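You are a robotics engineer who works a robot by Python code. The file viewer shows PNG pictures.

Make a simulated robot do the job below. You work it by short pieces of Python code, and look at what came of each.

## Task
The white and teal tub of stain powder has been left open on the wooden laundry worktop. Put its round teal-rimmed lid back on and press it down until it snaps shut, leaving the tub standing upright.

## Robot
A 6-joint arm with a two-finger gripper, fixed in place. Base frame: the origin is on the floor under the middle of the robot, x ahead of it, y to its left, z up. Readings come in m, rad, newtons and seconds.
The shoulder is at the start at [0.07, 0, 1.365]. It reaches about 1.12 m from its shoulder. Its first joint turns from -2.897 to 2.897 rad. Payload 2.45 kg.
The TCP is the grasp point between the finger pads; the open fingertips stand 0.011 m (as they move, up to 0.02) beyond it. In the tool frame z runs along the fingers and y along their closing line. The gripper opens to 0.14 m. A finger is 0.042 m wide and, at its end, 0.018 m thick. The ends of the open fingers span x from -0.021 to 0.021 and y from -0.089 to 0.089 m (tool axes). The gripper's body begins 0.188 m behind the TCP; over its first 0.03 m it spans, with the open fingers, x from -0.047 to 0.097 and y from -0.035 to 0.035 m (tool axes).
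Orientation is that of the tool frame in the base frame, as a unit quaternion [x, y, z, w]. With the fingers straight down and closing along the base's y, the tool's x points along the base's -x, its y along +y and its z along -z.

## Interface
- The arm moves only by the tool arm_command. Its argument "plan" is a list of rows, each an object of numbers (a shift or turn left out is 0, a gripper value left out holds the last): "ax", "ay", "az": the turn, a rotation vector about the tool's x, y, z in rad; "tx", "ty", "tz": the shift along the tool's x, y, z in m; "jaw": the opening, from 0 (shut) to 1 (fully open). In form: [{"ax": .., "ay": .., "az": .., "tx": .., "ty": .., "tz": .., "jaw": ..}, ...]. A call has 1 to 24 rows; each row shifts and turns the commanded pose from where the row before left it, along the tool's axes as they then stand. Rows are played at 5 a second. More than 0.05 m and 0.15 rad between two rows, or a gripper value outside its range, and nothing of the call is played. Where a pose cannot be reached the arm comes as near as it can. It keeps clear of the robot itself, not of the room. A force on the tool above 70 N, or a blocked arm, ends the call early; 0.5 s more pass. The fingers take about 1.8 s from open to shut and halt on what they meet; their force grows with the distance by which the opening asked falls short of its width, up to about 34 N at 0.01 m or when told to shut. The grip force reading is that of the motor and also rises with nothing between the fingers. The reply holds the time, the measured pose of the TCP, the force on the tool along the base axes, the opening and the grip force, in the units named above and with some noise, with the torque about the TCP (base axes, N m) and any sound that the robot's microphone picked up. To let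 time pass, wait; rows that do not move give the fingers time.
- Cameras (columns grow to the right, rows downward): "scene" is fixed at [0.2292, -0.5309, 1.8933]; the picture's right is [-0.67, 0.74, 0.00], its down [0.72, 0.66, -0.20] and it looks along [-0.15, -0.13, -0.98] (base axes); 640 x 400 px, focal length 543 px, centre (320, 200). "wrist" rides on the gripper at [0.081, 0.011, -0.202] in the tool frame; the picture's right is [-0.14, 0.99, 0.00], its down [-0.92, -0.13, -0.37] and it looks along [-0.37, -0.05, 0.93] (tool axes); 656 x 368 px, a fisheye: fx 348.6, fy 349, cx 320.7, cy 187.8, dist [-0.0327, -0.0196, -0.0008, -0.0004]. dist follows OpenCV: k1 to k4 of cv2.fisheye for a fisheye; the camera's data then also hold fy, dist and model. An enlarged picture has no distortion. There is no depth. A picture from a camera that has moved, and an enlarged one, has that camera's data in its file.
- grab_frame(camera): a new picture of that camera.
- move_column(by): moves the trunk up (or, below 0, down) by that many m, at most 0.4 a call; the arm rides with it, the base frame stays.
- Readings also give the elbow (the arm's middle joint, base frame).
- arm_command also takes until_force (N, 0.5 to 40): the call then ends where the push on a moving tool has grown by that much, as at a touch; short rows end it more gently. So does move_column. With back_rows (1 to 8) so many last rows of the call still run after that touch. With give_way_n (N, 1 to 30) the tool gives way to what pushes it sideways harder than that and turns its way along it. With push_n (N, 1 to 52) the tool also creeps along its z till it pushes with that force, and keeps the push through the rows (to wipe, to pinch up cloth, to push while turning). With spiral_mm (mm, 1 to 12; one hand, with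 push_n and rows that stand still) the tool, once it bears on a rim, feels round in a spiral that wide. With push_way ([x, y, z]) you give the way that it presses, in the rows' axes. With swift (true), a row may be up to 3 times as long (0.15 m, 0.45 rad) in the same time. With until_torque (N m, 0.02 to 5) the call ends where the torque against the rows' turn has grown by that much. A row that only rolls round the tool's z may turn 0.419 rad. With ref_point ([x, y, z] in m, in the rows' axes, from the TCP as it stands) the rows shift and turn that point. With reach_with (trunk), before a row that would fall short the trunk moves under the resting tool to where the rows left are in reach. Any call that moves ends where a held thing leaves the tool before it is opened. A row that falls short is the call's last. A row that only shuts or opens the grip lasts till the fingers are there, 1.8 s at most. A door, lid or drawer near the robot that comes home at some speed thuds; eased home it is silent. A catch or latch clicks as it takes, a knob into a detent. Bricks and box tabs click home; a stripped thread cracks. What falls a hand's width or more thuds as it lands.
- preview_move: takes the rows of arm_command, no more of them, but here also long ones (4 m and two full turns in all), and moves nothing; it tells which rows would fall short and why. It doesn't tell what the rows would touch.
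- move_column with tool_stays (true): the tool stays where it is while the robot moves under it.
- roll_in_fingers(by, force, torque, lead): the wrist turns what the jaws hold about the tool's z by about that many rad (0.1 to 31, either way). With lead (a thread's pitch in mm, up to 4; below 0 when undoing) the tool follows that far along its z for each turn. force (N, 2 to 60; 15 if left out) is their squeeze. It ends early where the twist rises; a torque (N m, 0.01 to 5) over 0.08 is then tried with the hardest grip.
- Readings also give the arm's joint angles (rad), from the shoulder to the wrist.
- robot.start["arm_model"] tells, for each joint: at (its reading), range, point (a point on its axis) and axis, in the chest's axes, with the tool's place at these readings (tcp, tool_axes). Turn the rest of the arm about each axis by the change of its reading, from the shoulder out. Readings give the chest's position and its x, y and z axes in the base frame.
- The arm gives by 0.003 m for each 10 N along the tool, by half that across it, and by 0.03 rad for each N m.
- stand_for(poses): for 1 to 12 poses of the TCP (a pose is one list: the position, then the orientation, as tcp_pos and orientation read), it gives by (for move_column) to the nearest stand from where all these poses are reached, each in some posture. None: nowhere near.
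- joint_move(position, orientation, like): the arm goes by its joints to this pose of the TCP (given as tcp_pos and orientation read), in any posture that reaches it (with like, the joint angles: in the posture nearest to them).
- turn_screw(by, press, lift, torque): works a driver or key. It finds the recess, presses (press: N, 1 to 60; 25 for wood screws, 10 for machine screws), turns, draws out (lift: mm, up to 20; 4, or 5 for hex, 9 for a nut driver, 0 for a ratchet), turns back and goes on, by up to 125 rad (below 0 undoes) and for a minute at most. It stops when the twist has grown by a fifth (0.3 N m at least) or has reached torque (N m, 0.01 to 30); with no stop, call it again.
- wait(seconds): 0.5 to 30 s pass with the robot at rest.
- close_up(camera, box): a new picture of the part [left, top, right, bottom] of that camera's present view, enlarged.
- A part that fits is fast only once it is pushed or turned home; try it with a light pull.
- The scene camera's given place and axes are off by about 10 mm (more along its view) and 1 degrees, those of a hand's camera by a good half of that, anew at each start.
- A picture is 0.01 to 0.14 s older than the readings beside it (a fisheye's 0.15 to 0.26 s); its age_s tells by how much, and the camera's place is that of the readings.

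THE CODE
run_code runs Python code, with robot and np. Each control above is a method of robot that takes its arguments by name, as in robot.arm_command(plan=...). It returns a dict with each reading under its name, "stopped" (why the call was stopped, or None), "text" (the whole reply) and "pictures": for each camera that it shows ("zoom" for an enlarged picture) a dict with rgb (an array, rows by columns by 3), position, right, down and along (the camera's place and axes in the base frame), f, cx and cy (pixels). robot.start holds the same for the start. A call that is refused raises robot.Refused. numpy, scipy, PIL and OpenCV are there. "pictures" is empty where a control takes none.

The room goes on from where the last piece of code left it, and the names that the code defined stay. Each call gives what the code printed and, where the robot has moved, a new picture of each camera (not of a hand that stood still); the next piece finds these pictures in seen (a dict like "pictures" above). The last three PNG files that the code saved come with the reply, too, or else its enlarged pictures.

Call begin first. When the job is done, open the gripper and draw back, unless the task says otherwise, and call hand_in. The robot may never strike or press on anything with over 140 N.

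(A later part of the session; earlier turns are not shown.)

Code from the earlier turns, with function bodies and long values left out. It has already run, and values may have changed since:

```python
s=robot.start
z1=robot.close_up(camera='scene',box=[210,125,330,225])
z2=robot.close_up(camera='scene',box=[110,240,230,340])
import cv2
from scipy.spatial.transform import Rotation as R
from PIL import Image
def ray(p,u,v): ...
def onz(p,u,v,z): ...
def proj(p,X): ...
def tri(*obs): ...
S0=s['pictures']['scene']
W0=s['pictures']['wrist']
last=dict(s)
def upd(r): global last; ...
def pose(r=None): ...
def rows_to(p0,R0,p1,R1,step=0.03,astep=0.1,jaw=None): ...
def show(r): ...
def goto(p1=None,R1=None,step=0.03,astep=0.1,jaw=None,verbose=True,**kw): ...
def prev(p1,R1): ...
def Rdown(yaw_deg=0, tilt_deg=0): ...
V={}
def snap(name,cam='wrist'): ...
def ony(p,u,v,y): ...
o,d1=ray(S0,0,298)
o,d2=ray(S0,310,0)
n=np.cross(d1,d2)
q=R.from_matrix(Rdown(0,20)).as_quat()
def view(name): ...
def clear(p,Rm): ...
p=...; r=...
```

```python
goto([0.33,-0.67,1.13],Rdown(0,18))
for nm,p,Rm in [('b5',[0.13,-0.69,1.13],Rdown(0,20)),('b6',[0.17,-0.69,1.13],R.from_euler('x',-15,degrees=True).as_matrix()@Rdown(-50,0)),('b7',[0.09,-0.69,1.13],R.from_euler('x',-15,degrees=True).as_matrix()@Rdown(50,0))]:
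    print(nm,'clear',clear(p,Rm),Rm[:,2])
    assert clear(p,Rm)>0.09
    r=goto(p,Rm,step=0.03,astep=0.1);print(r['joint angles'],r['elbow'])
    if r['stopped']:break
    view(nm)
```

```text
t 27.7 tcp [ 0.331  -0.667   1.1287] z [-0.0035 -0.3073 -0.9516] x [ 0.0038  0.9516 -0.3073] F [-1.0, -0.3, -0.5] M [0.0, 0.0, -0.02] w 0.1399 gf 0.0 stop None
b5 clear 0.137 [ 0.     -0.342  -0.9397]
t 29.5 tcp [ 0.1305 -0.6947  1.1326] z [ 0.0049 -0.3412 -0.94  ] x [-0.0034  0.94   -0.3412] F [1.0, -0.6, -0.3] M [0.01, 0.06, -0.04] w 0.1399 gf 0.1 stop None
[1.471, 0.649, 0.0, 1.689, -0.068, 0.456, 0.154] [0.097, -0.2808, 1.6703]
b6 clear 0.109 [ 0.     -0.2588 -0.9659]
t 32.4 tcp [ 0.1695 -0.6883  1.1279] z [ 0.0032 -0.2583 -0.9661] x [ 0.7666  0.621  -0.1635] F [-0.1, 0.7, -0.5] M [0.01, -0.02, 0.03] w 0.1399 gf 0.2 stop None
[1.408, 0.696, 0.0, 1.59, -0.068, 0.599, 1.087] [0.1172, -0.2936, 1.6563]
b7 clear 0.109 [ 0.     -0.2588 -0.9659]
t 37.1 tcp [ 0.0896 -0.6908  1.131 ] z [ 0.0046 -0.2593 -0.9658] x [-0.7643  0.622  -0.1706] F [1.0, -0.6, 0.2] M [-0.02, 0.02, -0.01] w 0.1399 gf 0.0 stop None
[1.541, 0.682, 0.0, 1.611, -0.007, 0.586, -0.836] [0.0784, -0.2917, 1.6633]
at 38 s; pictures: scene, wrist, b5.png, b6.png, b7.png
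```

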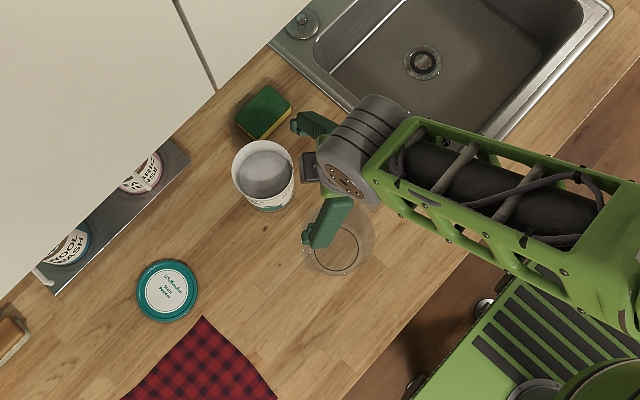

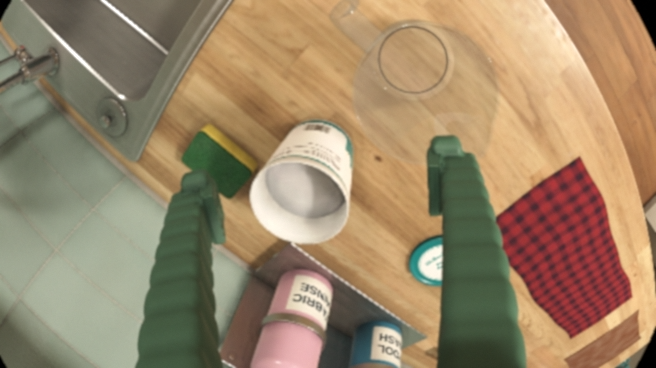

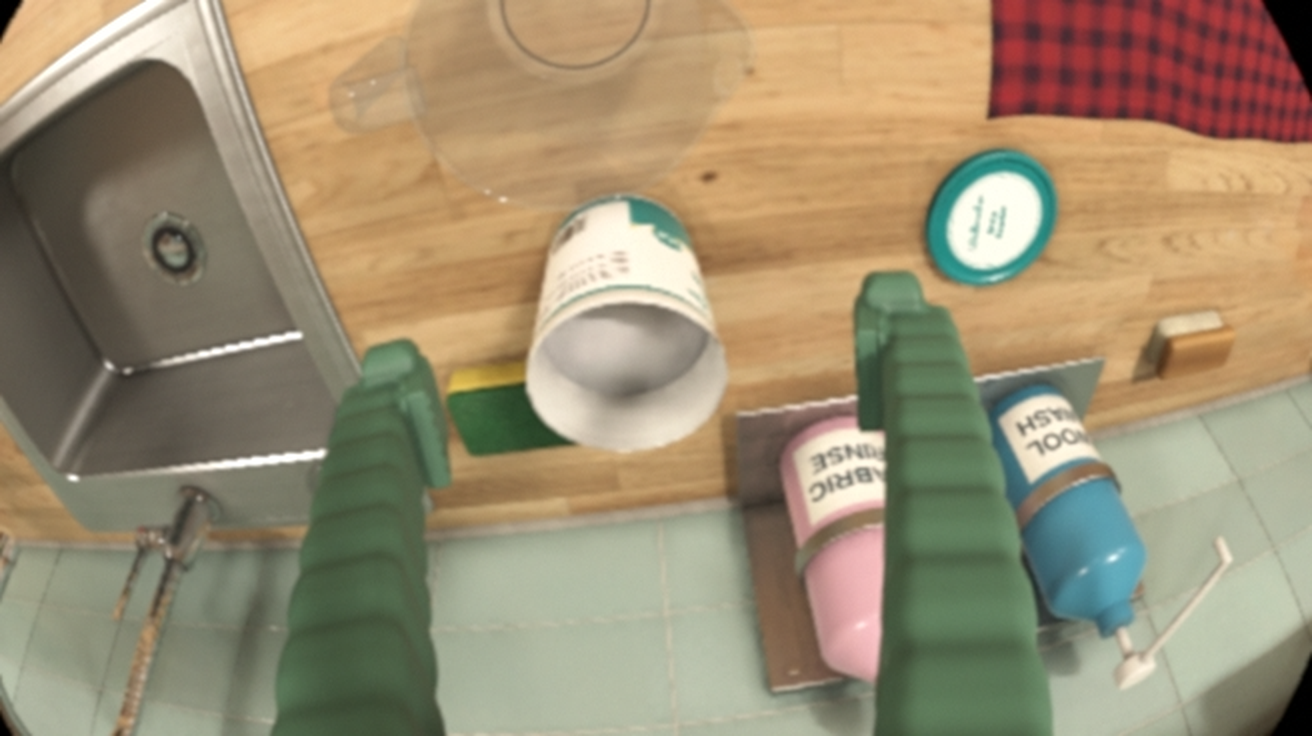

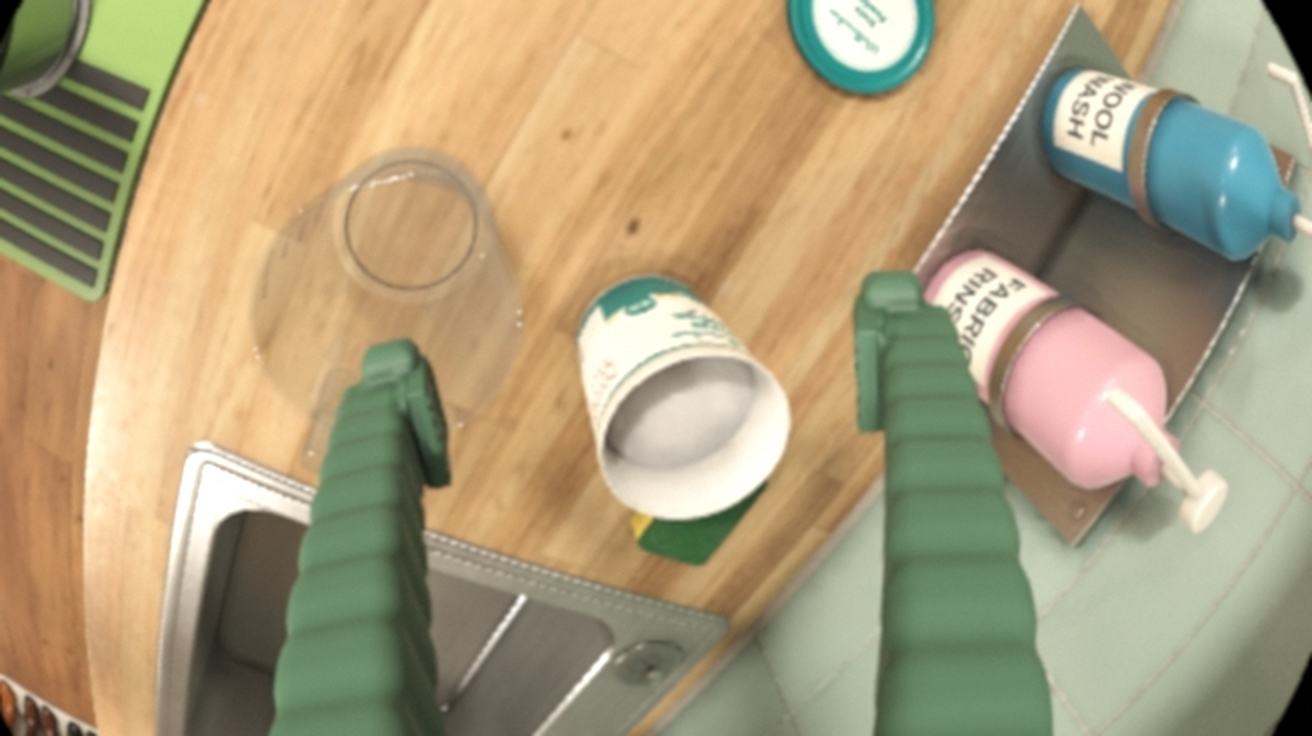

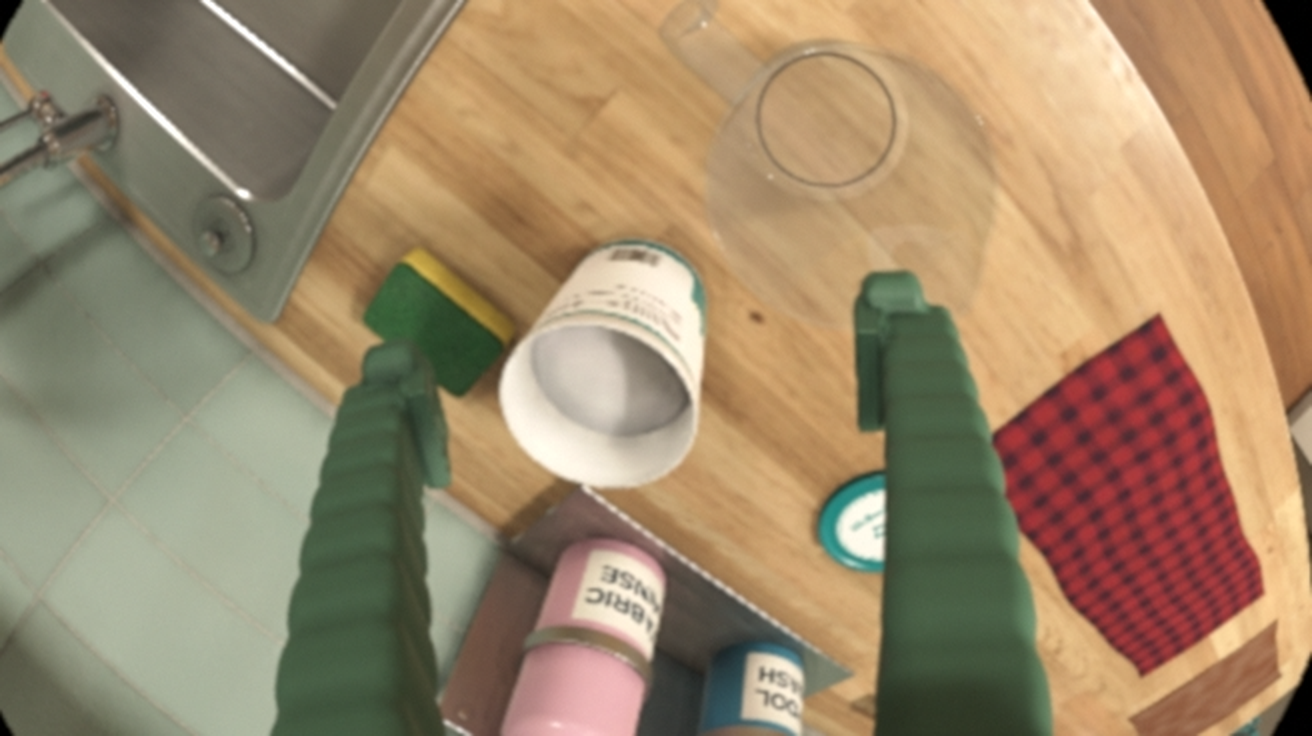

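```python
from scipy.optimize import least_squares
V['W0']=dict(W0);V['W0']['tcp']=pose(s);V['S0']=dict(S0)
OB={'k1':dict(b0=(757,250),b1=(554,353),b2=(308,356),b3=(256,113),b4=(484,562),b5=(709,177),b6=(633,226),b7=(756,317),W0=(518,607),S0=(530,457)),
'k2':dict(b1=(579,260),b2=(311,251),b3=(377,15),b6=(567,134),b5=(750,71),S0=(558,529)),
'cA':dict(b0=(972,200),b1=(823,281),b2=(603,264),b3=(626,290),b4=(637,297),b5=(988,118),S0=(404,630)),
'cB':dict(b4=(308,58),b7=(1160,313)),
'cC':dict(b1=(1269,238),b2=(1262,208),b3=(1113,645),b7=(1144,676),b0=(1285,193)),
'tL':dict(b1=(609,559),b3=(135,425),b4=(725,697),b5=(736,413),b7=(584,486),b0=(770,428),S0=(382,322)),
'tR':dict(b2=(870,524),b3=(619,705),b4=(1112,333),b5=(1105,358),b6=(1079,5),b7=(855,674),b0=(1067,381),S0=(110,591)),
'dr':dict(b0=(270,281),b1=(149,374),b5=(173,247),W0=(412,90),S0=(845,124))}
OB={k:{n:(u/2,v/2) for n,(u,v) in d.items()} for k,d in OB.items()}
def corr(p,c):
    q=dict(p);M=np.stack([p['right'],p['down'],p['along']],1)
    U,_,Vt=np.linalg.svd(M);M=U@Vt
    M2=M@R.from_rotvec(c[:3]).as_matrix()
    q['position']=np.array(p['position'])+M@c[3:6]
    q['right'],q['down'],q['along']=M2.T
    return q
keys=list(OB)
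X0=np.array([tri(*[(V[n],*uv) for n,uv in OB[k].items()])[0] for k in keys])
def res(x):
    cw,cs=x[:6],x[6:12];X=x[12:].reshape(-1,3);out=[]
    C={n:corr(V[n],cs if n=='S0' else cw) for n in set(sum([list(d) for d in OB.values()],[]))}
    for k,Xk in zip(keys,X):
        for n,uv in OB[k].items(): out+=list((proj(C[n],Xk)[0]-uv)/0.7)
    out+=list(cw[:3]/0.012)+list(cw[3:]/0.006)+list(cs[:3]/0.02)+list(cs[3:]/0.012)
    return np.array(out)
x0=np.r_[np.zeros(12),X0.ravel()]
print('before',np.std(res(x0))*0.7)
sol=least_squares(res,x0,loss='soft_l1');print('after',np.std(sol.fun)*0.7)
cw,cs=sol.x[:6],sol.x[6:12];print(cw,cs)
for k,X in zip(keys,sol.x[12:].reshape(-1,3)):print(k,X)
print(np.sqrt(np.diag(np.linalg.inv(sol.jac.T@sol.jac)))[:15])
```

```text
before 3.929542697270026
after 0.48500406517656103
[ 0.0053 -0.0037  0.002  -0.0002  0.0007 -0.0015] [ 0.0278 -0.0131 -0.0076 -0.0013 -0.0042 -0.0102]
k1 [ 0.1775 -0.7369  0.9033]
k2 [ 0.2078 -0.6698  0.9053]
cA [ 0.3684 -0.7091  0.9035]
cB [ 0.3768 -0.5109  0.9055]
cC [ 0.8632 -0.7026  0.9044]
tL [ 0.1826 -0.9245  0.9245]
tR [ 0.5217 -0.9244  0.9231]
dr [-0.3667 -0.7768  0.7319]
[0.0021 0.0018 0.0019 0.0009 0.0013 0.002  0.008  0.0069 0.0041 0.0074
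 0.0088 0.0039 0.0005 0.0006 0.0025]
at 38 s; pictures: none, as the robot has not moved
```

```python
from scipy.ndimage import map_coordinates,gaussian_filter1d
V['Zt']=dict(z1['pictures']['zoom']);V['Zl']=dict(z2['pictures']['zoom'])
def cam(n):
    p=V[n]
    isw=np.linalg.norm(np.array(p['position'])-S0['position'])>0.01
    return corr(p,cw if isw else cs)
def rect(p,c,z,half=0.08,n=480):
    g=np.linspace(-half,half,n);xx,yy=np.meshgrid(c[0]+g,c[1]-g)
    uv=proj(p,np.stack([xx.ravel(),yy.ravel(),np.full(xx.size,z)],1))-0.5
    return cv2.remap(p['rgb'],uv[:,0].reshape(n,n).astype('f4'),uv[:,1].reshape(n,n).astype('f4'),cv2.INTER_CUBIC)
print('tub',tri((cam('b5'),626/2,373/2),(cam('b6'),695/2,435/2),(cam('b7'),598/2,402/2),(cam('Zt'),290,181)))
print('lid',tri((cam('b2'),648/2,382/2),(cam('b3'),552/2,430/2),(cam('b4'),775/2,366/2),(cam('b5'),993/2,220/2),(cam('Zl'),307,204)))
T,_=tri((cam('b5'),626/2,373/2),(cam('b6'),695/2,435/2),(cam('b7'),598/2,402/2),(cam('Zt'),290,181))
L,_=tri((cam('b2'),648/2,382/2),(cam('b3'),552/2,430/2),(cam('b4'),775/2,366/2),(cam('b5'),993/2,220/2),(cam('Zl'),307,204))
def sheet(ims,name,cols=3):
    while len(ims)%cols: ims=ims+[np.zeros_like(ims[0])]
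    Image.fromarray(np.vstack([np.hstack(ims[i:i+cols]) for i in range(0,len(ims),cols)])).save(name)
def circ(im,r,half=0.08,col=(255,0,0)):
    n=im.shape[0];im=im.copy()
    for a in np.arange(0,360,10):
        cv2.circle(im,(int(round((n-1)/2+r/half*(n-1)/2*np.cos(np.radians(a)))),int(round((n-1)/2+r/half*(n-1)/2*np.sin(np.radians(a))))),1,col,-1)
    return im
sheet([circ(rect(cam(n),T,T[2]),0.049) for n in ['b5','b6','b7','b0','b2','Zt']],'tub.png')
sheet([circ(rect(cam(n),L,L[2]),0.052) for n in ['b2','b3','b4','b5','b0','Zl']],'lid.png')
```

```text
tub (array([ 0.1151, -0.7854,  1.0219]), [0.0002, 0.0003, 0.0001, 0.0002])
lid (array([ 0.3814, -0.7868,  0.9057]), [0.0013, 0.0009, 0.0009, 0.0005, 0.0009])
at 38 s; pictures: tub.png, lid.png
```

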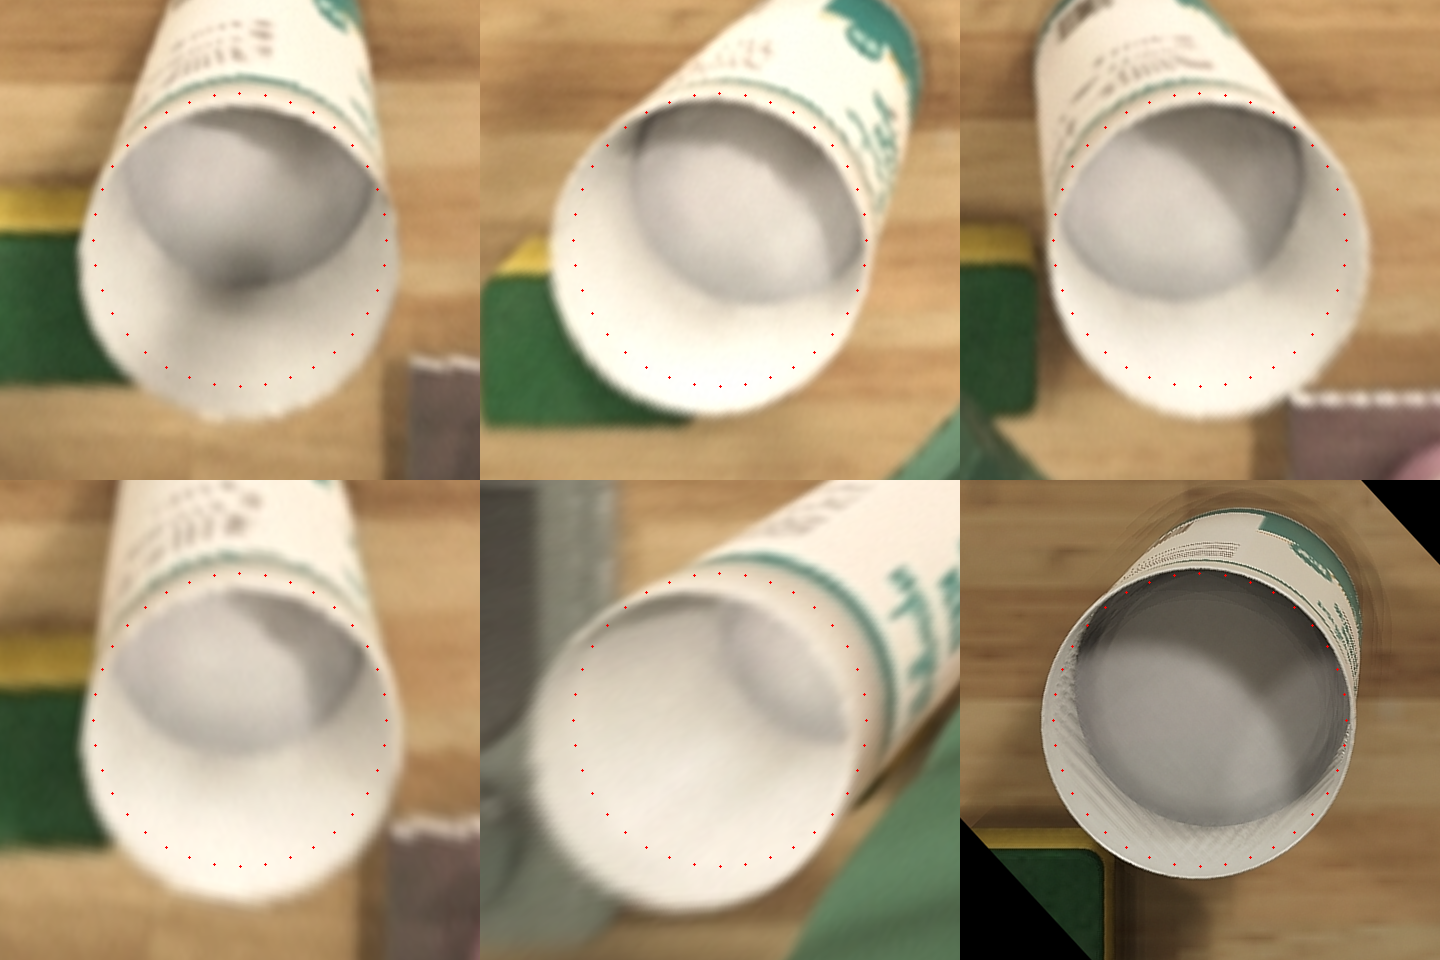

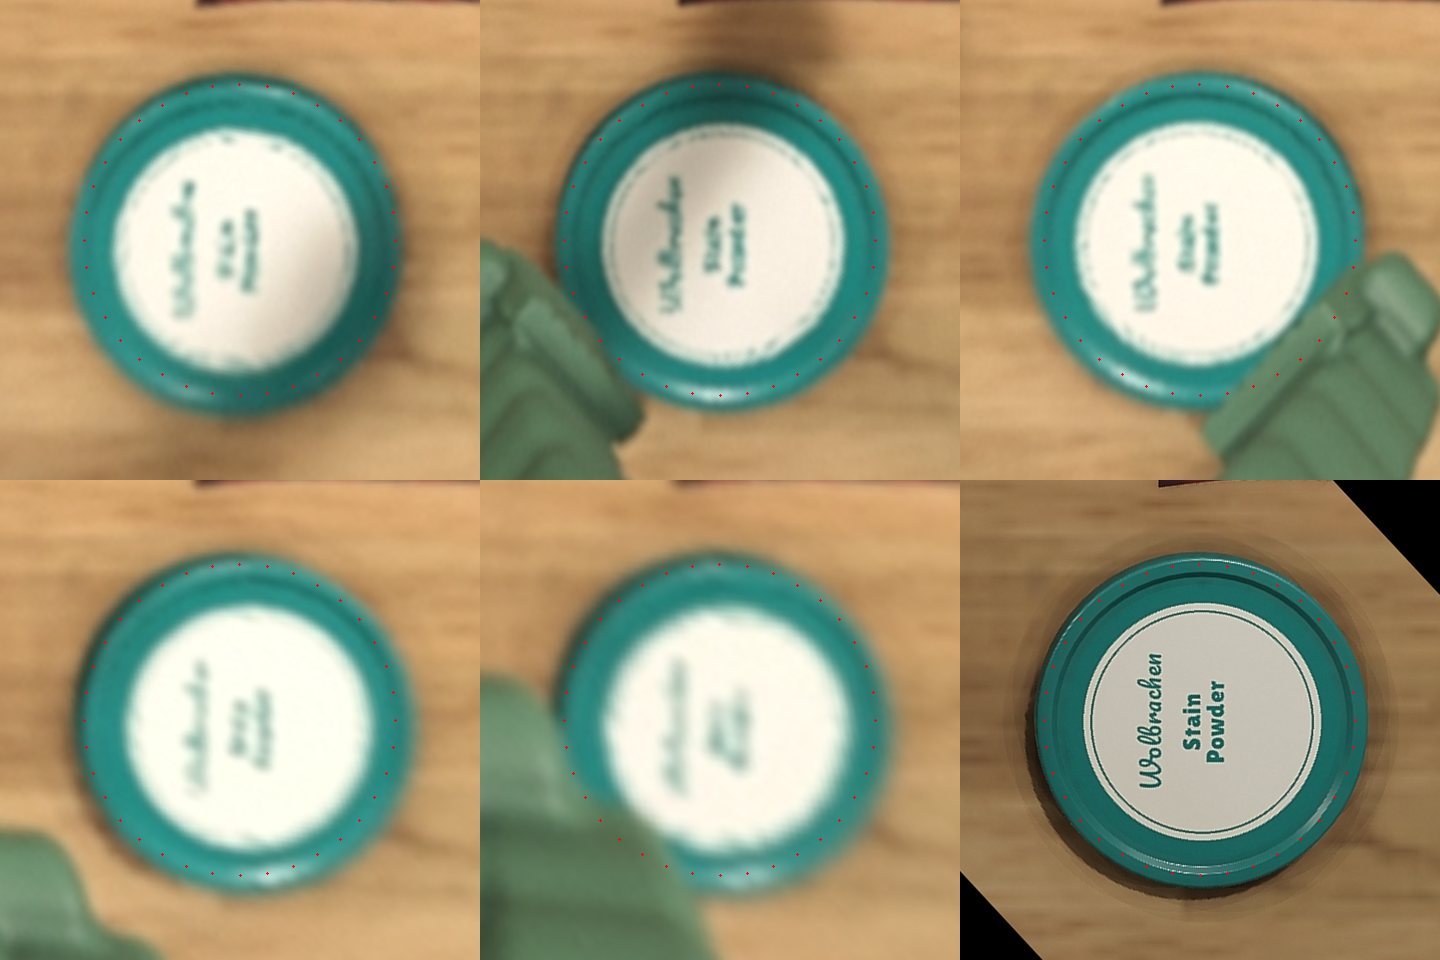

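```python
def unrect(p,c,z,xy):
    return proj(p,np.c_[xy,np.full(len(xy),z)])
def radial_edges(p,c,z,r0,r1,angs,feat,sign,sig=0.0006):
    img=p['rgb'].astype(float);F=feat(img)
    rs=np.arange(r0,r1,0.0001);out=[]
    for a in angs:
        d=np.array([np.cos(a),np.sin(a)])
        uv=unrect(p,c,z,c[:2]+rs[:,None]*d)
        v=map_coordinates(F,[uv[:,1]-0.5,uv[:,0]-0.5],order=3,prefilter=False,mode='nearest')
        g=sign*gaussian_filter1d(v,sig/0.0001,order=1,mode='nearest')
        i=np.argmax(g)
        if 3<i<len(rs)-4: out.append((*uv[i],g[i],a,rs[i]))
    return np.array(out)
def fitc(xy):
    f=lambda x:np.hypot(*(xy-x[:2]).T)-x[2]
    s_=least_squares(f,[*xy.mean(0),0.05],loss='cauchy',f_scale=0.0003);return s_.x,f(s_.x)
ED=[]
for n in ['b2','b3','b4','b5','Zl']:
    p=cam(n);e=radial_edges(p,L,0.913,0.035,0.046,np.radians(np.arange(0,360,6)),lambda im:im[...,0],-1)
    e=e[e[:,2]>0.5*np.median(e[:,2])]
    xy=np.array([onz(p,u,v,0.913)[:2] for u,v in e[:,:2]]);c,rr=fitc(xy);ok=abs(rr)<0.0007
    print('label',n,c,ok.sum(),rr[ok].std());ED.append(('label',n,e[ok,:2]))
for n in ['b5','b6','b7','b0','b2','Zt']:
    p=cam(n);a0=np.arctan2(*(T-p['position'])[[1,0]])
    e=radial_edges(p,T,1.028,0.046,0.060,a0+np.radians(np.arange(-95,96,5)),lambda im:im[...,2],-1)
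    xy=np.array([onz(p,u,v,1.028)[:2] for u,v in e[:,:2]]);c,rr=fitc(xy);ok=abs(rr)<0.0007
    print('rim',n,c,ok.sum(),rr[ok].std());ED.append(('rim',n,e[ok,:2]))
# texture matches on the worktop
names=['b0','b1','b2','b3','b4','b5','b6','b7','S0']
def patch(n,c,half=0.03):
    im=rect(cam(n),c,0.9045,half,60).astype('f4');return im
PT=[]
for x in np.arange(-0.04,0.72,0.04):
  for y in np.arange(-0.88,-0.47,0.04):
    c=np.array([x,y,0.9045]);ps={}
    for n in names:
        uv=proj(cam(n),c)[0];h,w=V[n]['rgb'].shape[:2]
        if not(25<uv[0]<w-25 and 25<uv[1]<h-25):continue
        im=patch(n,c);rb=(im[...,0]-im[...,2])/(im[...,0]+1);rg=(im[...,0]-im[...,1])/(im[...,0]+1)
        if (rg<0.06).any() or (rb<0.2).any():continue
        g=np.log(im.mean(2)+5);g=cv2.GaussianBlur(g,(0,0),1.3)-cv2.GaussianBlur(g,(0,0),6);ps[n]=g
    if len(ps)<3:continue
    ref=min(ps,key=lambda n:np.linalg.norm(cam(n)['position']-c));ob={ref:proj(cam(ref),c)[0]}
    g=ps[ref][8:-8,8:-8];gy,gx=np.gradient(g);ev=np.linalg.eigvalsh([[(gx*gx).mean(),(gx*gy).mean()],[(gx*gy).mean(),(gy*gy).mean()]])
    if ev[0]/ev[1]<0.12:continue
    for n in ps:
        if n==ref:continue
        m=cv2.matchTemplate(ps[n],g,cv2.TM_CCOEFF_NORMED);i,j=np.unravel_index(m.argmax(),m.shape)
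        if m.max()<0.8 or not(0<i<16 and 0<j<16):continue
        di=0.5*(m[i-1,j]-m[i+1,j])/(m[i-1,j]-2*m[i,j]+m[i+1,j]);dj=0.5*(m[i,j-1]-m[i,j+1])/(m[i,j-1]-2*m[i,j]+m[i,j+1])
        ob[n]=proj(cam(n),c+np.array([j+dj-8,-(i+di-8),0])*0.06/59)[0]
    if len(ob)>=2:PT.append((c,ob))
print(len(PT),sum(len(o) for c,o in PT))
```

```text
label b2 [ 0.3804 -0.7849  0.0397] 59 0.00022049588752997074
label b3 [ 0.3806 -0.7844  0.0395] 60 0.00014736075911795987
label b4 [ 0.3822 -0.7846  0.0396] 60 0.00013324020096540693
label b5 [ 0.3799 -0.7849  0.0399] 59 0.00016968704619795417
label Zl [ 0.3811 -0.7856  0.0394] 60 3.992485752962633e-05
rim b5 [ 0.1154 -0.7867  0.0523] 34 0.0002928899174925744
rim b6 [ 0.1142 -0.7861  0.0524] 39 0.0002276699503621661
rim b7 [ 0.1165 -0.7865  0.0525] 35 0.00019831475546704198
rim b0 [ 0.1157 -0.7862  0.0528] 37 0.0002840468932600223
rim b2 [ 0.1136 -0.7876  0.0525] 33 0.0002590870844720544
rim Zt [ 0.1152 -0.7843  0.052 ] 39 6.171035345542696e-05
94 407
at 38 s; pictures: none, as the robot has not moved
```

```python
def rays(p,uv):
    uv=np.asarray(uv,float)
    if p.get('model')=='fisheye':
        K=np.array([[p['f'],0,p['cx']],[0,p['fy'],p['cy']],[0,0,1.]])
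        xy=cv2.fisheye.undistortPoints(uv[None].copy(),K,np.array(p['dist'],float))[0]
    else: xy=(uv-[p['cx'],p['cy']])/p['f']
    return np.array(p['along'])+xy[:,:1]*p['right']+xy[:,1:]*p['down']
def onzs(p,uv,z):
    d=rays(p,uv);return p['position']+d*((z-p['position'][2])/d[:,2])[:,None]
wn=['b0','b1','b2','b3','b4','b5','b6','b7']
byv={n:([i for i,(c,o) in enumerate(PT) if n in o]) for n in names}
byuv={n:np.array([PT[i][1][n] for i in byv[n]]) for n in names}
def res2(x):
    cw_,cs_=x[:6],x[6:12];zt=x[12];Lc=x[13:17];Tc=x[17:21];dv=x[21:21+48].reshape(8,6);X=x[69:].reshape(-1,3)
    C={n:corr(V[n],cw_+dv[i]) for i,n in enumerate(wn)};C['W0']=corr(V['W0'],cw_)
    for n in('S0','Zt','Zl'):C[n]=corr(V[n],cs_)
    out=[]
    for k,Xk in zip(keys,X):
        for n,uv in OB[k].items(): out+=list((proj(C[n],Xk)[0]-uv)/0.9)
    P={n:onzs(C[n],byuv[n],zt)[:,:2] for n in names if len(byv[n])}
    S_=np.zeros((len(PT),2));N=np.zeros(len(PT))
    for n in P:S_[byv[n]]+=P[n];N[byv[n]]+=1
    for n in P:out+=list(((P[n]-S_[byv[n]]/N[byv[n],None])/0.0005).ravel())
    for kind,n,uv in ED:
        c=Lc if kind=='label' else Tc
        r_=c[3]-(0.0002 if n[0]=='Z' else 0)
        out+=list((np.hypot(*(onzs(C[n],uv,c[2])[:,:2]-c[:2]).T)-r_)/0.0006)
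    out+=list(cw_[:3]/0.012)+list(cw_[3:]/0.006)+list(cs_[:3]/0.02)+list(cs_[3:]/0.012)+list((dv[:,:3]/0.0007).ravel())+list((dv[:,3:]/0.0003).ravel())
    return np.array(out)
x0=np.r_[cw,cs,0.9045,0.381,-0.785,0.913,0.0396,0.115,-0.786,1.028,0.0524,np.zeros(48),sol.x[12:]]
so2=least_squares(res2,x0,loss='soft_l1',x_scale=0.001,max_nfev=30)
x=so2.x;sd=np.sqrt(np.diag(np.linalg.inv(so2.jac.T@so2.jac)))
print(so2.fun.std());print('cw',x[:6],sd[:6]);print('cs',x[6:12]);print('table',x[12],sd[12]);print('label',x[13:17],sd[13:17]);print('rim',x[17:21],sd[17:21]);print(x[21:69].reshape(8,6))
cw,cs,ZT,Lc,Tc=x[:6],x[6:12],x[12],x[13:17],x[17:21]
Sc=cam('S0');p=cam('a3')
o,d1=ray(Sc,0,298);o,d2=ray(Sc,310,0);n=np.cross(d1,d2)
for uv in [(540,361),(610,329),(650,301)]:
    oo,d=ray(p,*uv);t=(o-oo)@n/(d@n);print('front edge',oo+t*d)
for uv in [(300,38),(100,84)]: print('wall foot',onz(p,*uv,ZT))
```

```text
0.5251040637874874
cw [ 0.0026 -0.0037  0.0028  0.      0.     -0.0037] [0.0007 0.0009 0.0013 0.0005 0.001  0.0019]
cs [ 0.0276 -0.0117 -0.0113 -0.0035 -0.0055 -0.0105]
table 0.9055273828295685 0.0021567351714441977
label [ 0.3812 -0.7856  0.9131  0.0399] [0.0005 0.0005 0.0022 0.0001]
rim [ 0.1159 -0.7846  1.0313  0.0521] [0.0004 0.0006 0.0021 0.0001]
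[[ 0.0001  0.001   0.0001 -0.0006 -0.0001 -0.0002]
 [ 0.0012 -0.0011  0.0001  0.0001 -0.0003  0.0006]
 [ 0.      0.0005  0.0012  0.0003  0.     -0.0004]
 [-0.0012 -0.     -0.0013 -0.0001  0.0004 -0.0003]
 [-0.0009 -0.0002  0.0002 -0.0003  0.0006  0.0003]
 [-0.0004 -0.0005  0.      0.0001  0.0001  0.0002]
 [ 0.0006  0.0005  0.0002  0.0002 -0.0003  0.    ]
 [ 0.0004 -0.0002 -0.0012  0.     -0.0001 -0.    ]]
front edge [ 0.3087 -0.7379  1.4704]
front edge [ 0.4467 -0.7365  1.4721]
front edge [ 0.5659 -0.7376  1.4686]
wall foot [ 0.0433 -1.1058  0.9055]
wall foot [-0.4564 -1.0769  0.9055]
at 38 s; pictures: none, as the robot has not moved
```

```python
def clear(p,Rm):
    W=np.array(p)-0.32*Rm[:,2]
    dy=max(W[1]+0.73,0);dz=max(1.462-W[2],0)
    return round(float(np.hypot(dy,dz)),3)
r=goto([0.20,-0.66,1.15],Rdown(0,30),step=0.03,astep=0.1)
r=upd(robot.arm_command(plan=[{'jaw':0.11/0.14}]));upd(robot.wait(seconds=0.6));show(last)
p,Rm=pose();Sc=cam('S0')
for sg in(1,-1):
    uv=proj(Sc,p+sg*0.06*Rm[:,1])[0];print(uv)
    robot.close_up(camera='scene',box=[int(uv[0]-53),int(uv[1]-33),int(uv[0]+53),int(uv[1]+33)])
robot.close_up(camera='wrist',box=[170,100,490,280])
for t in (8,10,12,15):
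    Rm=Rdown(21,t);q=R.from_matrix(Rm).as_quat()
    print(t,robot.stand_for(poses=[[0.381,-0.786,0.915,*map(float,q)],[0.381,-0.786,0.97,*map(float,q)],[0.116,-0.785,1.07,*map(float,R.from_matrix(Rdown(0,t)).as_quat())]])['text'])
```

```text
t 40.1 tcp [ 0.1997 -0.6602  1.1493] z [ 0.0008 -0.5012 -0.8654] x [-0.0086  0.8653 -0.5011] F [-0.3, 0.3, 0.0] M [0.01, 0.01, 0.02] w 0.1399 gf 0.0 stop None
t 41.7 tcp [ 0.2008 -0.6593  1.1503] z [ 0.0008 -0.5012 -0.8654] x [-0.0086  0.8653 -0.5011] F [1.7, -0.2, -0.3] M [0.02, -0.04, 0.02] w 0.1102 gf 0.1 stop None
[244.1937 279.4389]
[303.5593 216.5942]
8 by: None
10 by: None
12 by: None
15 by: -0.1
at 42 s; pictures: scene, wrist, 055_zoom.png, 056_zoom.png, 057_zoom.png
```

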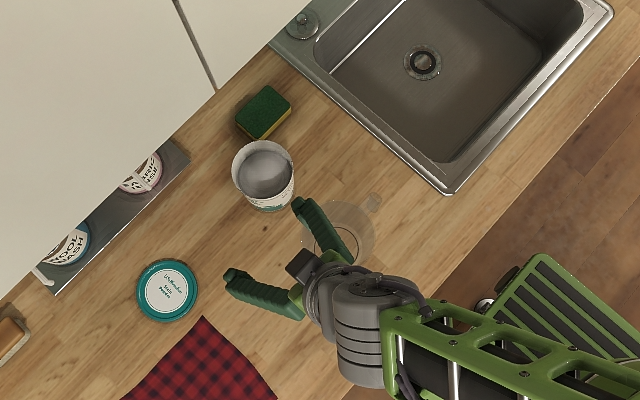

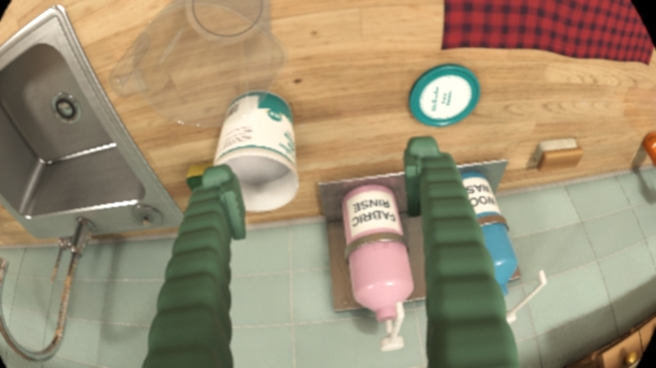

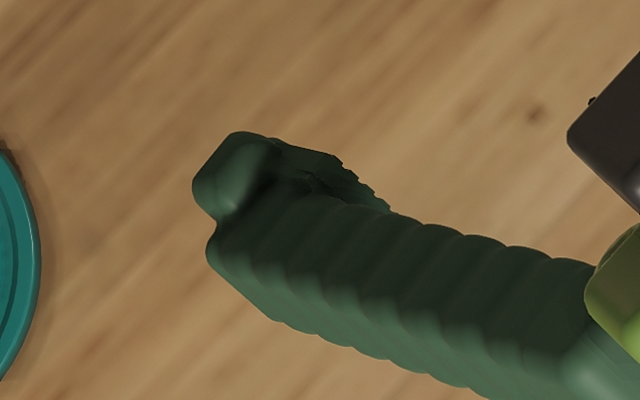

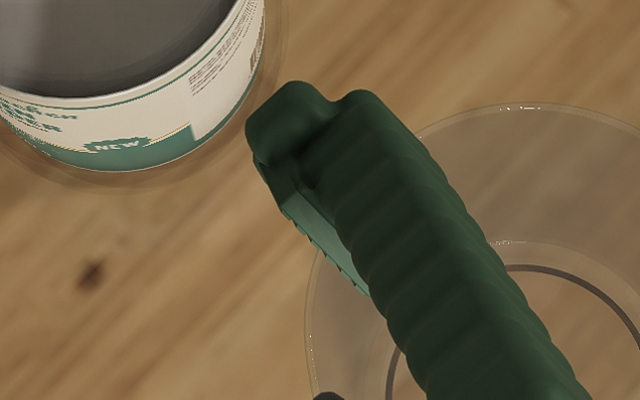

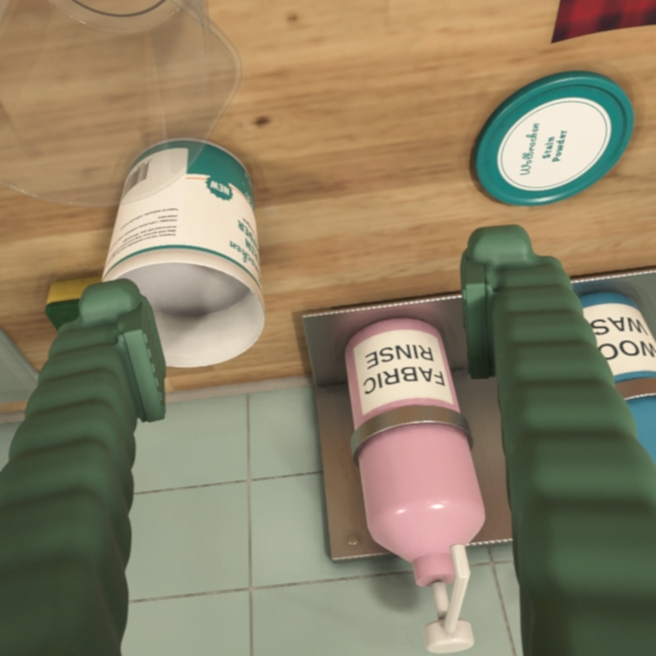

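```python
def zoom(name,camera,box):
    r=robot.close_up(camera=camera,box=[int(b) for b in box]);p=dict(r['pictures']['zoom']);p['tcp']=pose();V[name]=p;return cam(name)
p0,Rm=pose()
ims=[]
for nm,box,sg in(('fl',[170,150,270,250],-1),('fr',[380,125,480,225],1)):
    c=zoom(nm,'wrist',box);im=c['rgb'].copy()
    for z,col in((0.015,(255,0,0)),(0.0,(0,0,255)),(-0.015,(255,255,0))):
        P=np.array([[x,sg*y,z] for x,y in((0.021,0.055),(0.021,0.073),(-0.021,0.073),(-0.021,0.055))])
        uv=proj(c,p0+P@Rm.T);cv2.polylines(im,[uv.round().astype(np.int32)],True,col,1)
    ims.append(im)
sheet(ims,'fing.png',2)
```

```text
at 42 s; pictures: fing.png
```

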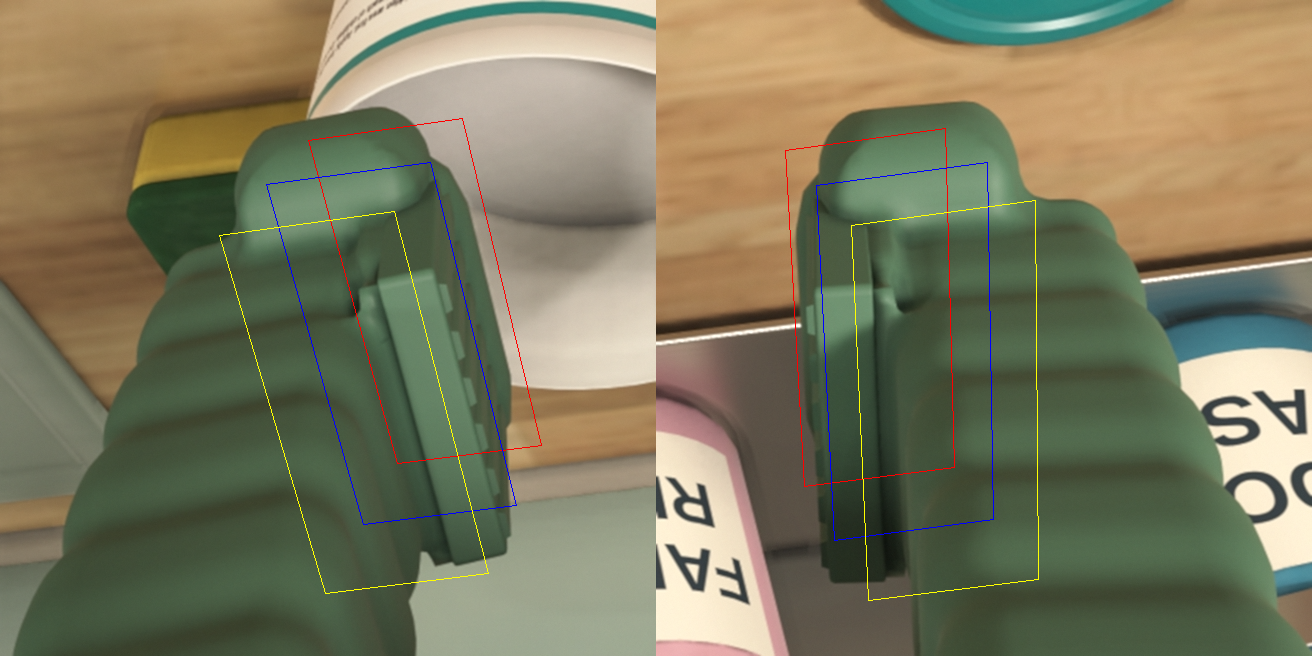

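```python
Rs=R.from_euler('y',-50,degrees=True).as_matrix()@Rdown(0,0)
goto([0.15,-0.58,1.24],Rdown(0,15))
prev([0.06,-0.56,1.28],Rs)
r=goto([0.06,-0.56,1.28],Rs);upd(robot.wait(seconds=0.6))
p0,Rm=pose();ims=[]
for sg in(1,-1):
    uv=proj(Sc,p0+sg*0.06*Rm[:,1])[0];print(uv)
    c=zoom('tmp','scene',[uv[0]-53,uv[1]-33,uv[0]+53,uv[1]+33]);im=c['rgb'].copy()
    y=0.073 if sg==1 else -0.058
    for z,col in((0.015,(255,0,0)),(0.0,(0,0,255)),(-0.015,(255,255,0))):
        P=np.array([[x,y,z] for x in(-0.021,0.021)])
        uv=proj(c,p0+P@Rm.T);cv2.polylines(im,[uv.round().astype(np.int32)],True,col,1)
    ims.append(np.clip(im*1.5,0,255).astype('u1'))
sheet(ims,'fing.png',2)
```

```text
t 43.2 tcp [ 0.1494 -0.5787  1.239 ] z [-0.0018 -0.2621 -0.965 ] x [ 0.0026  0.965  -0.2621] F [-0.7, -0.4, -0.5] M [0.06, 0.04, 0.0] w 0.1102 gf 0.0 stop None
every row is in reach
t 46.2 tcp [ 0.0605 -0.562   1.2809] z [ 0.7654 -0.0025 -0.6436] x [ 0.0032  1.     -0.0001] F [0.8, -0.1, 0.4] M [0.02, -0.01, 0.01] w 0.1102 gf 0.2 stop None
[389.2571 218.1608]
[421.4752 188.4629]
at 47 s; pictures: scene, wrist, fing.png
```

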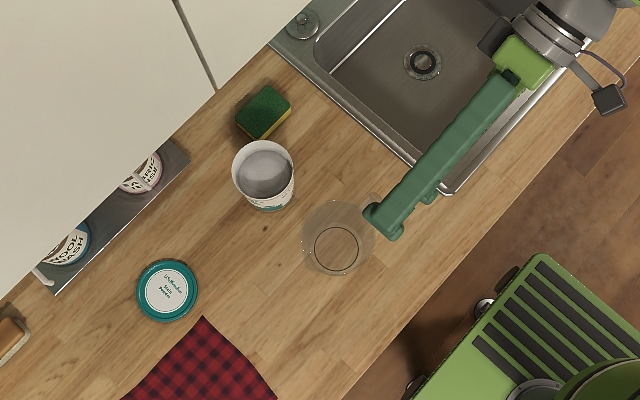

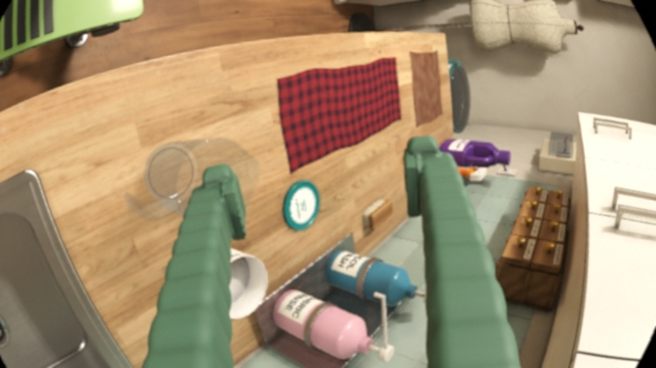

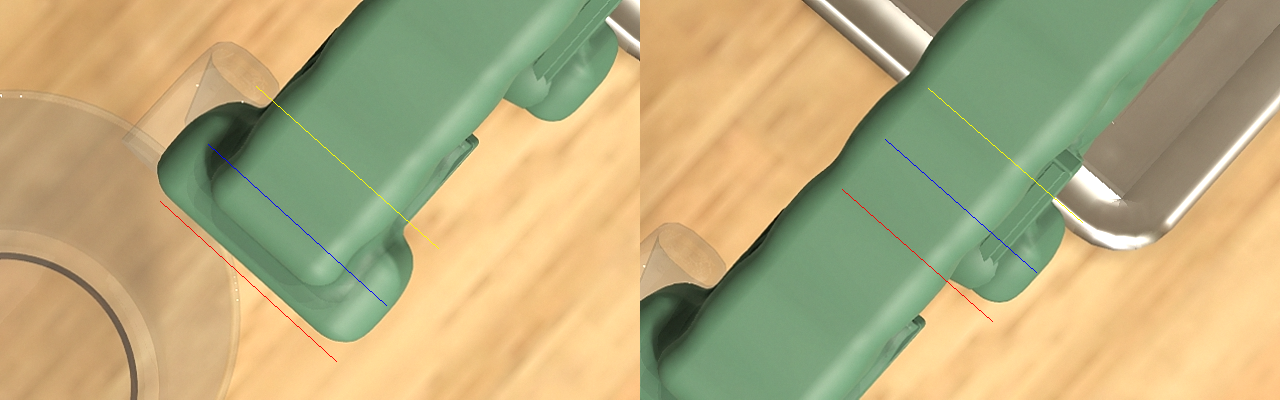

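```python
goto([0.28,-0.60,1.25],Rdown(15,15))
r=upd(robot.move_column(by=-0.11));show(r);print(r['trunk travel left (down, up)'])
r=goto([0.35,-0.70,1.06],Rdown(21,15),jaw=0.13/0.14)
for t in(11,12,13,14,15):
    print(t,end=' ');prev([0.381,-0.786,0.92],Rdown(21,t))
upd(robot.wait(seconds=0.6))
c=cam('S0');snap('tmp');uv=proj(cam('tmp'),Lc[:3])[0]
c=zoom('L1','wrist',[uv[0]-60,uv[1]-60,uv[0]+60,uv[1]+60])
```

```text
t 49.2 tcp [ 0.2803 -0.6021  1.2479] z [ 0.0656 -0.2501 -0.966 ] x [-0.2516  0.9327 -0.2586] F [-0.1, 0.1, -0.2] M [-0.04, -0.04, 0.01] w 0.1102 gf 0.0 stop None
t 51.0 tcp [ 0.2795 -0.6018  1.1386] z [ 0.0669 -0.2486 -0.9663] x [-0.2514  0.933  -0.2574] F [-0.4, 0.1, -0.4] M [-0.01, -0.03, -0.03] w 0.1102 gf 0.0 stop None
[-0.065, 0.165]
t 52.5 tcp [ 0.3504 -0.6982  1.0582] z [ 0.0863 -0.2352 -0.9681] x [-0.3466  0.9039 -0.2505] F [0.1, -0.9, 0.5] M [-0.07, -0.04, -0.01] w 0.1301 gf 0.1 stop None
11 every row is in reach
12 every row is in reach
13 every row is in reach
14 every row is in reach
15 every row is in reach
at 53 s; pictures: scene, wrist, 082_zoom.png
```

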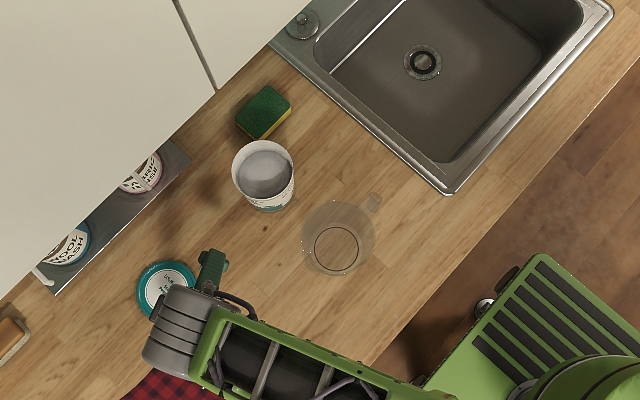

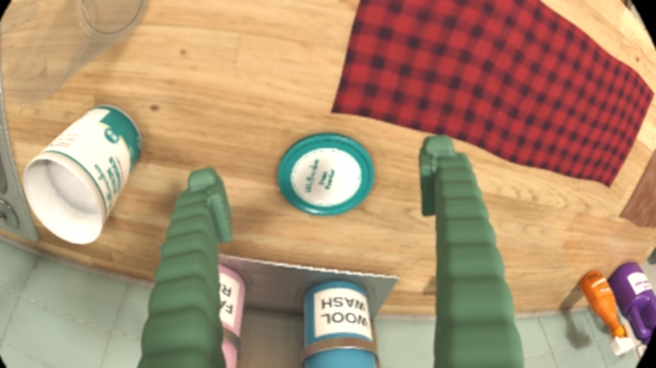

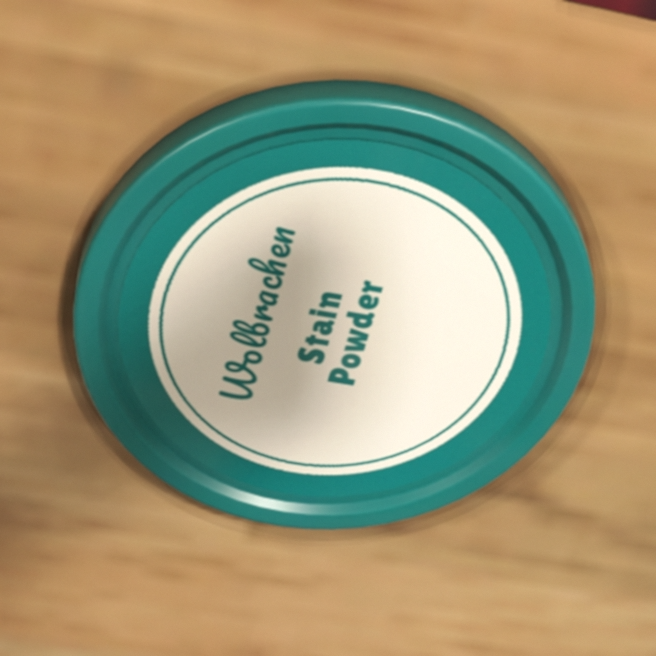

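```python
c=cam('L1')
e=radial_edges(c,Lc,Lc[2],0.0385,0.043,np.radians(np.arange(0,360,4)),lambda im:im[...,0],-1,sig=0.0002)
lab,rr=fitc(onzs(c,e[:,:2],Lc[2])[:,:2]);print('label',lab,rr.std())
e=radial_edges(c,np.r_[lab[:2],0],Lc[2],0.050,0.066,np.radians(np.arange(0,360,15)),lambda im:(im[...,0]-im[...,1])/(im[...,0]+im[...,1]+1),1,sig=0.0002)
a0=np.arctan2(*(Lc[:3]-c['position'])[[1,0]]);dd=Lc[:3]-c['position'];print('view az',np.degrees(a0),'tan',np.hypot(*dd[:2])/-dd[2])
for row in e: print(round(np.degrees(row[3])),round(row[4]*1000,1),end=' | ')
print()
for t in(5,7,9,10):
    print(t,end=' ');prev([0.381,-0.786,0.92],Rdown(21,t))
print(last['joint angles'])
```

```text
label [ 0.3828 -0.7853  0.0394] 0.0012352705008196938
view az -72.97729085892084 tan 0.691710983783002
0 54.7 | 15 54.6 | 30 54.6 | 45 54.8 | 60 56.7 | 75 57.5 | 90 58.0 | 105 58.3 | 120 58.1 | 135 57.7 | 150 54.8 | 165 54.7 | 180 54.8 | 195 54.9 | 210 54.8 | 225 54.9 | 240 55.0 | 255 55.0 | 270 55.0 | 285 54.9 | 300 54.9 | 315 54.9 | 330 54.8 | 345 54.7 | 
5 would fall short: row 3 (row 3: the arm is stretched; short by 0.018 m and 0.017 rad; no clear posture reaches the last pose from here; it does with the tool turned by [-0.244, -0.087, 0.0] rad about the base axes; with reach_with the robot looks for a place from which the rows are in reach)
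7 would fall short: row 3 (row 3: the arm is stretched; short by 0.005 m and 0.0 rad; no clear posture reaches the last pose from here; it does with the tool turned by [-0.244, -0.087, 0.0] rad about the base axes; with reach_with the robot looks for a place from which the rows are in reach)
9 every row is in reach
10 every row is in reach
[1.187, 0.773, 0.0, 1.319, -0.01, 0.791, 0.026]
at 53 s; pictures: scene, wrist
```

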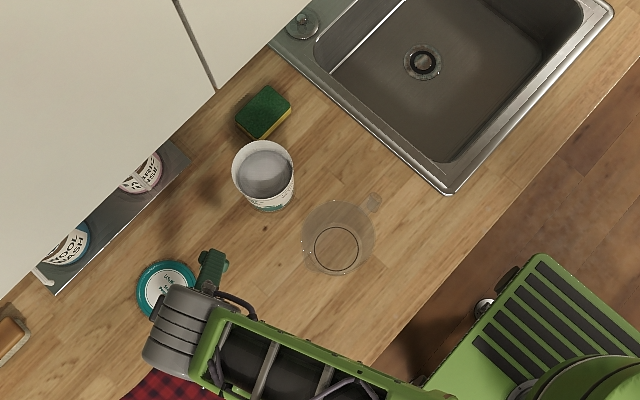

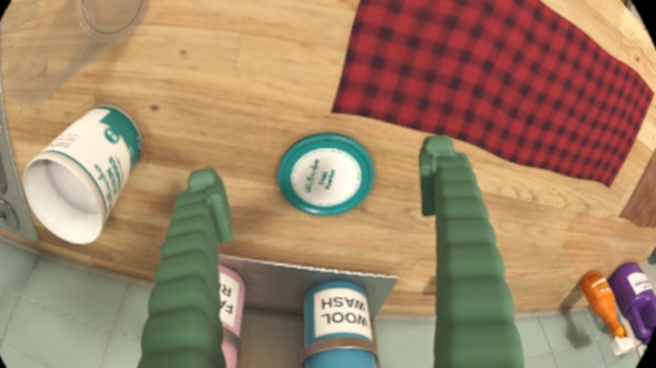

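```python
Rg=Rdown(21,11)
Lxy=np.array([0.382,-0.7855])
Pg=np.r_[Lxy,ZT+0.006]-0.007*Rg[:,0]-0.010*Rg[:,2];print(Pg)
r=goto(Pg+[0,0,0.06],Rg,step=0.02,jaw=0.124/0.14)
r=goto(Pg+[0,0,0.018],Rg,step=0.01)
def avg(n=4):
    rs=[robot.wait(seconds=0.5) for i in range(n)]
    r=dict(rs[-1]);r['tcp_pos']=np.mean([a['tcp_pos'] for a in rs],0);r['contact_force']=np.mean([a['contact_force'] for a in rs],0).round(2);r['moment']=np.mean([a['moment'] for a in rs],0).round(3)
    r['orientation']=R.from_quat([a['orientation'] for a in rs]).mean().as_quat();upd(r);return r
show(avg(3));print(last['joint angles'],last['trunk travel left (down, up)'])
c=zoom('L2','wrist',[190,70,470,290])
def label_fit(c,cen,z):
    e=radial_edges(c,np.array(cen),z,0.034,0.046,np.radians(np.arange(0,360,4)),lambda im:im[...,0],-1,sig=0.0007)
    lab,rr=fitc(onzs(c,e[:,:2],z)[:,:2]);return lab,np.median(abs(rr))
print(label_fit(c,Lc[:3],Lc[2]))
```

```text
[ 0.3838 -0.7901  0.9227]
t 54.9 tcp [ 0.386  -0.7896  0.9853] z [ 0.0678 -0.1822 -0.9809] x [-0.3484  0.9169 -0.1944] F [-0.2, -0.3, 0.4] M [-0.02, 0.0, 0.0] w 0.1239 gf 0.0 stop None
t 57.0 tcp [ 0.3854 -0.7904  0.9401] z [ 0.0698 -0.1802 -0.9811] x [-0.3576  0.9136 -0.1933] F [-0.5, 0.7, 0.3] M [-0.01, 0.03, -0.02] w 0.1239 gf 0.1 stop None
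t 58.5 tcp [ 0.3858 -0.7909  0.9374] z [ 0.0698 -0.1802 -0.9811] x [-0.3576  0.9136 -0.1933] F [0.17 0.43 0.07] M [0.003 0.003 0.02 ] w 0.1239 gf 0.0 stop None
[1.19, 1.292, 0.0, 0.588, -0.002, 1.066, 0.007] [-0.065, 0.165]
(array([ 0.38  , -0.786 ,  0.0396]), np.float64(3.295274458922984e-05))
at 58 s; pictures: scene, wrist, 094_zoom.png
```

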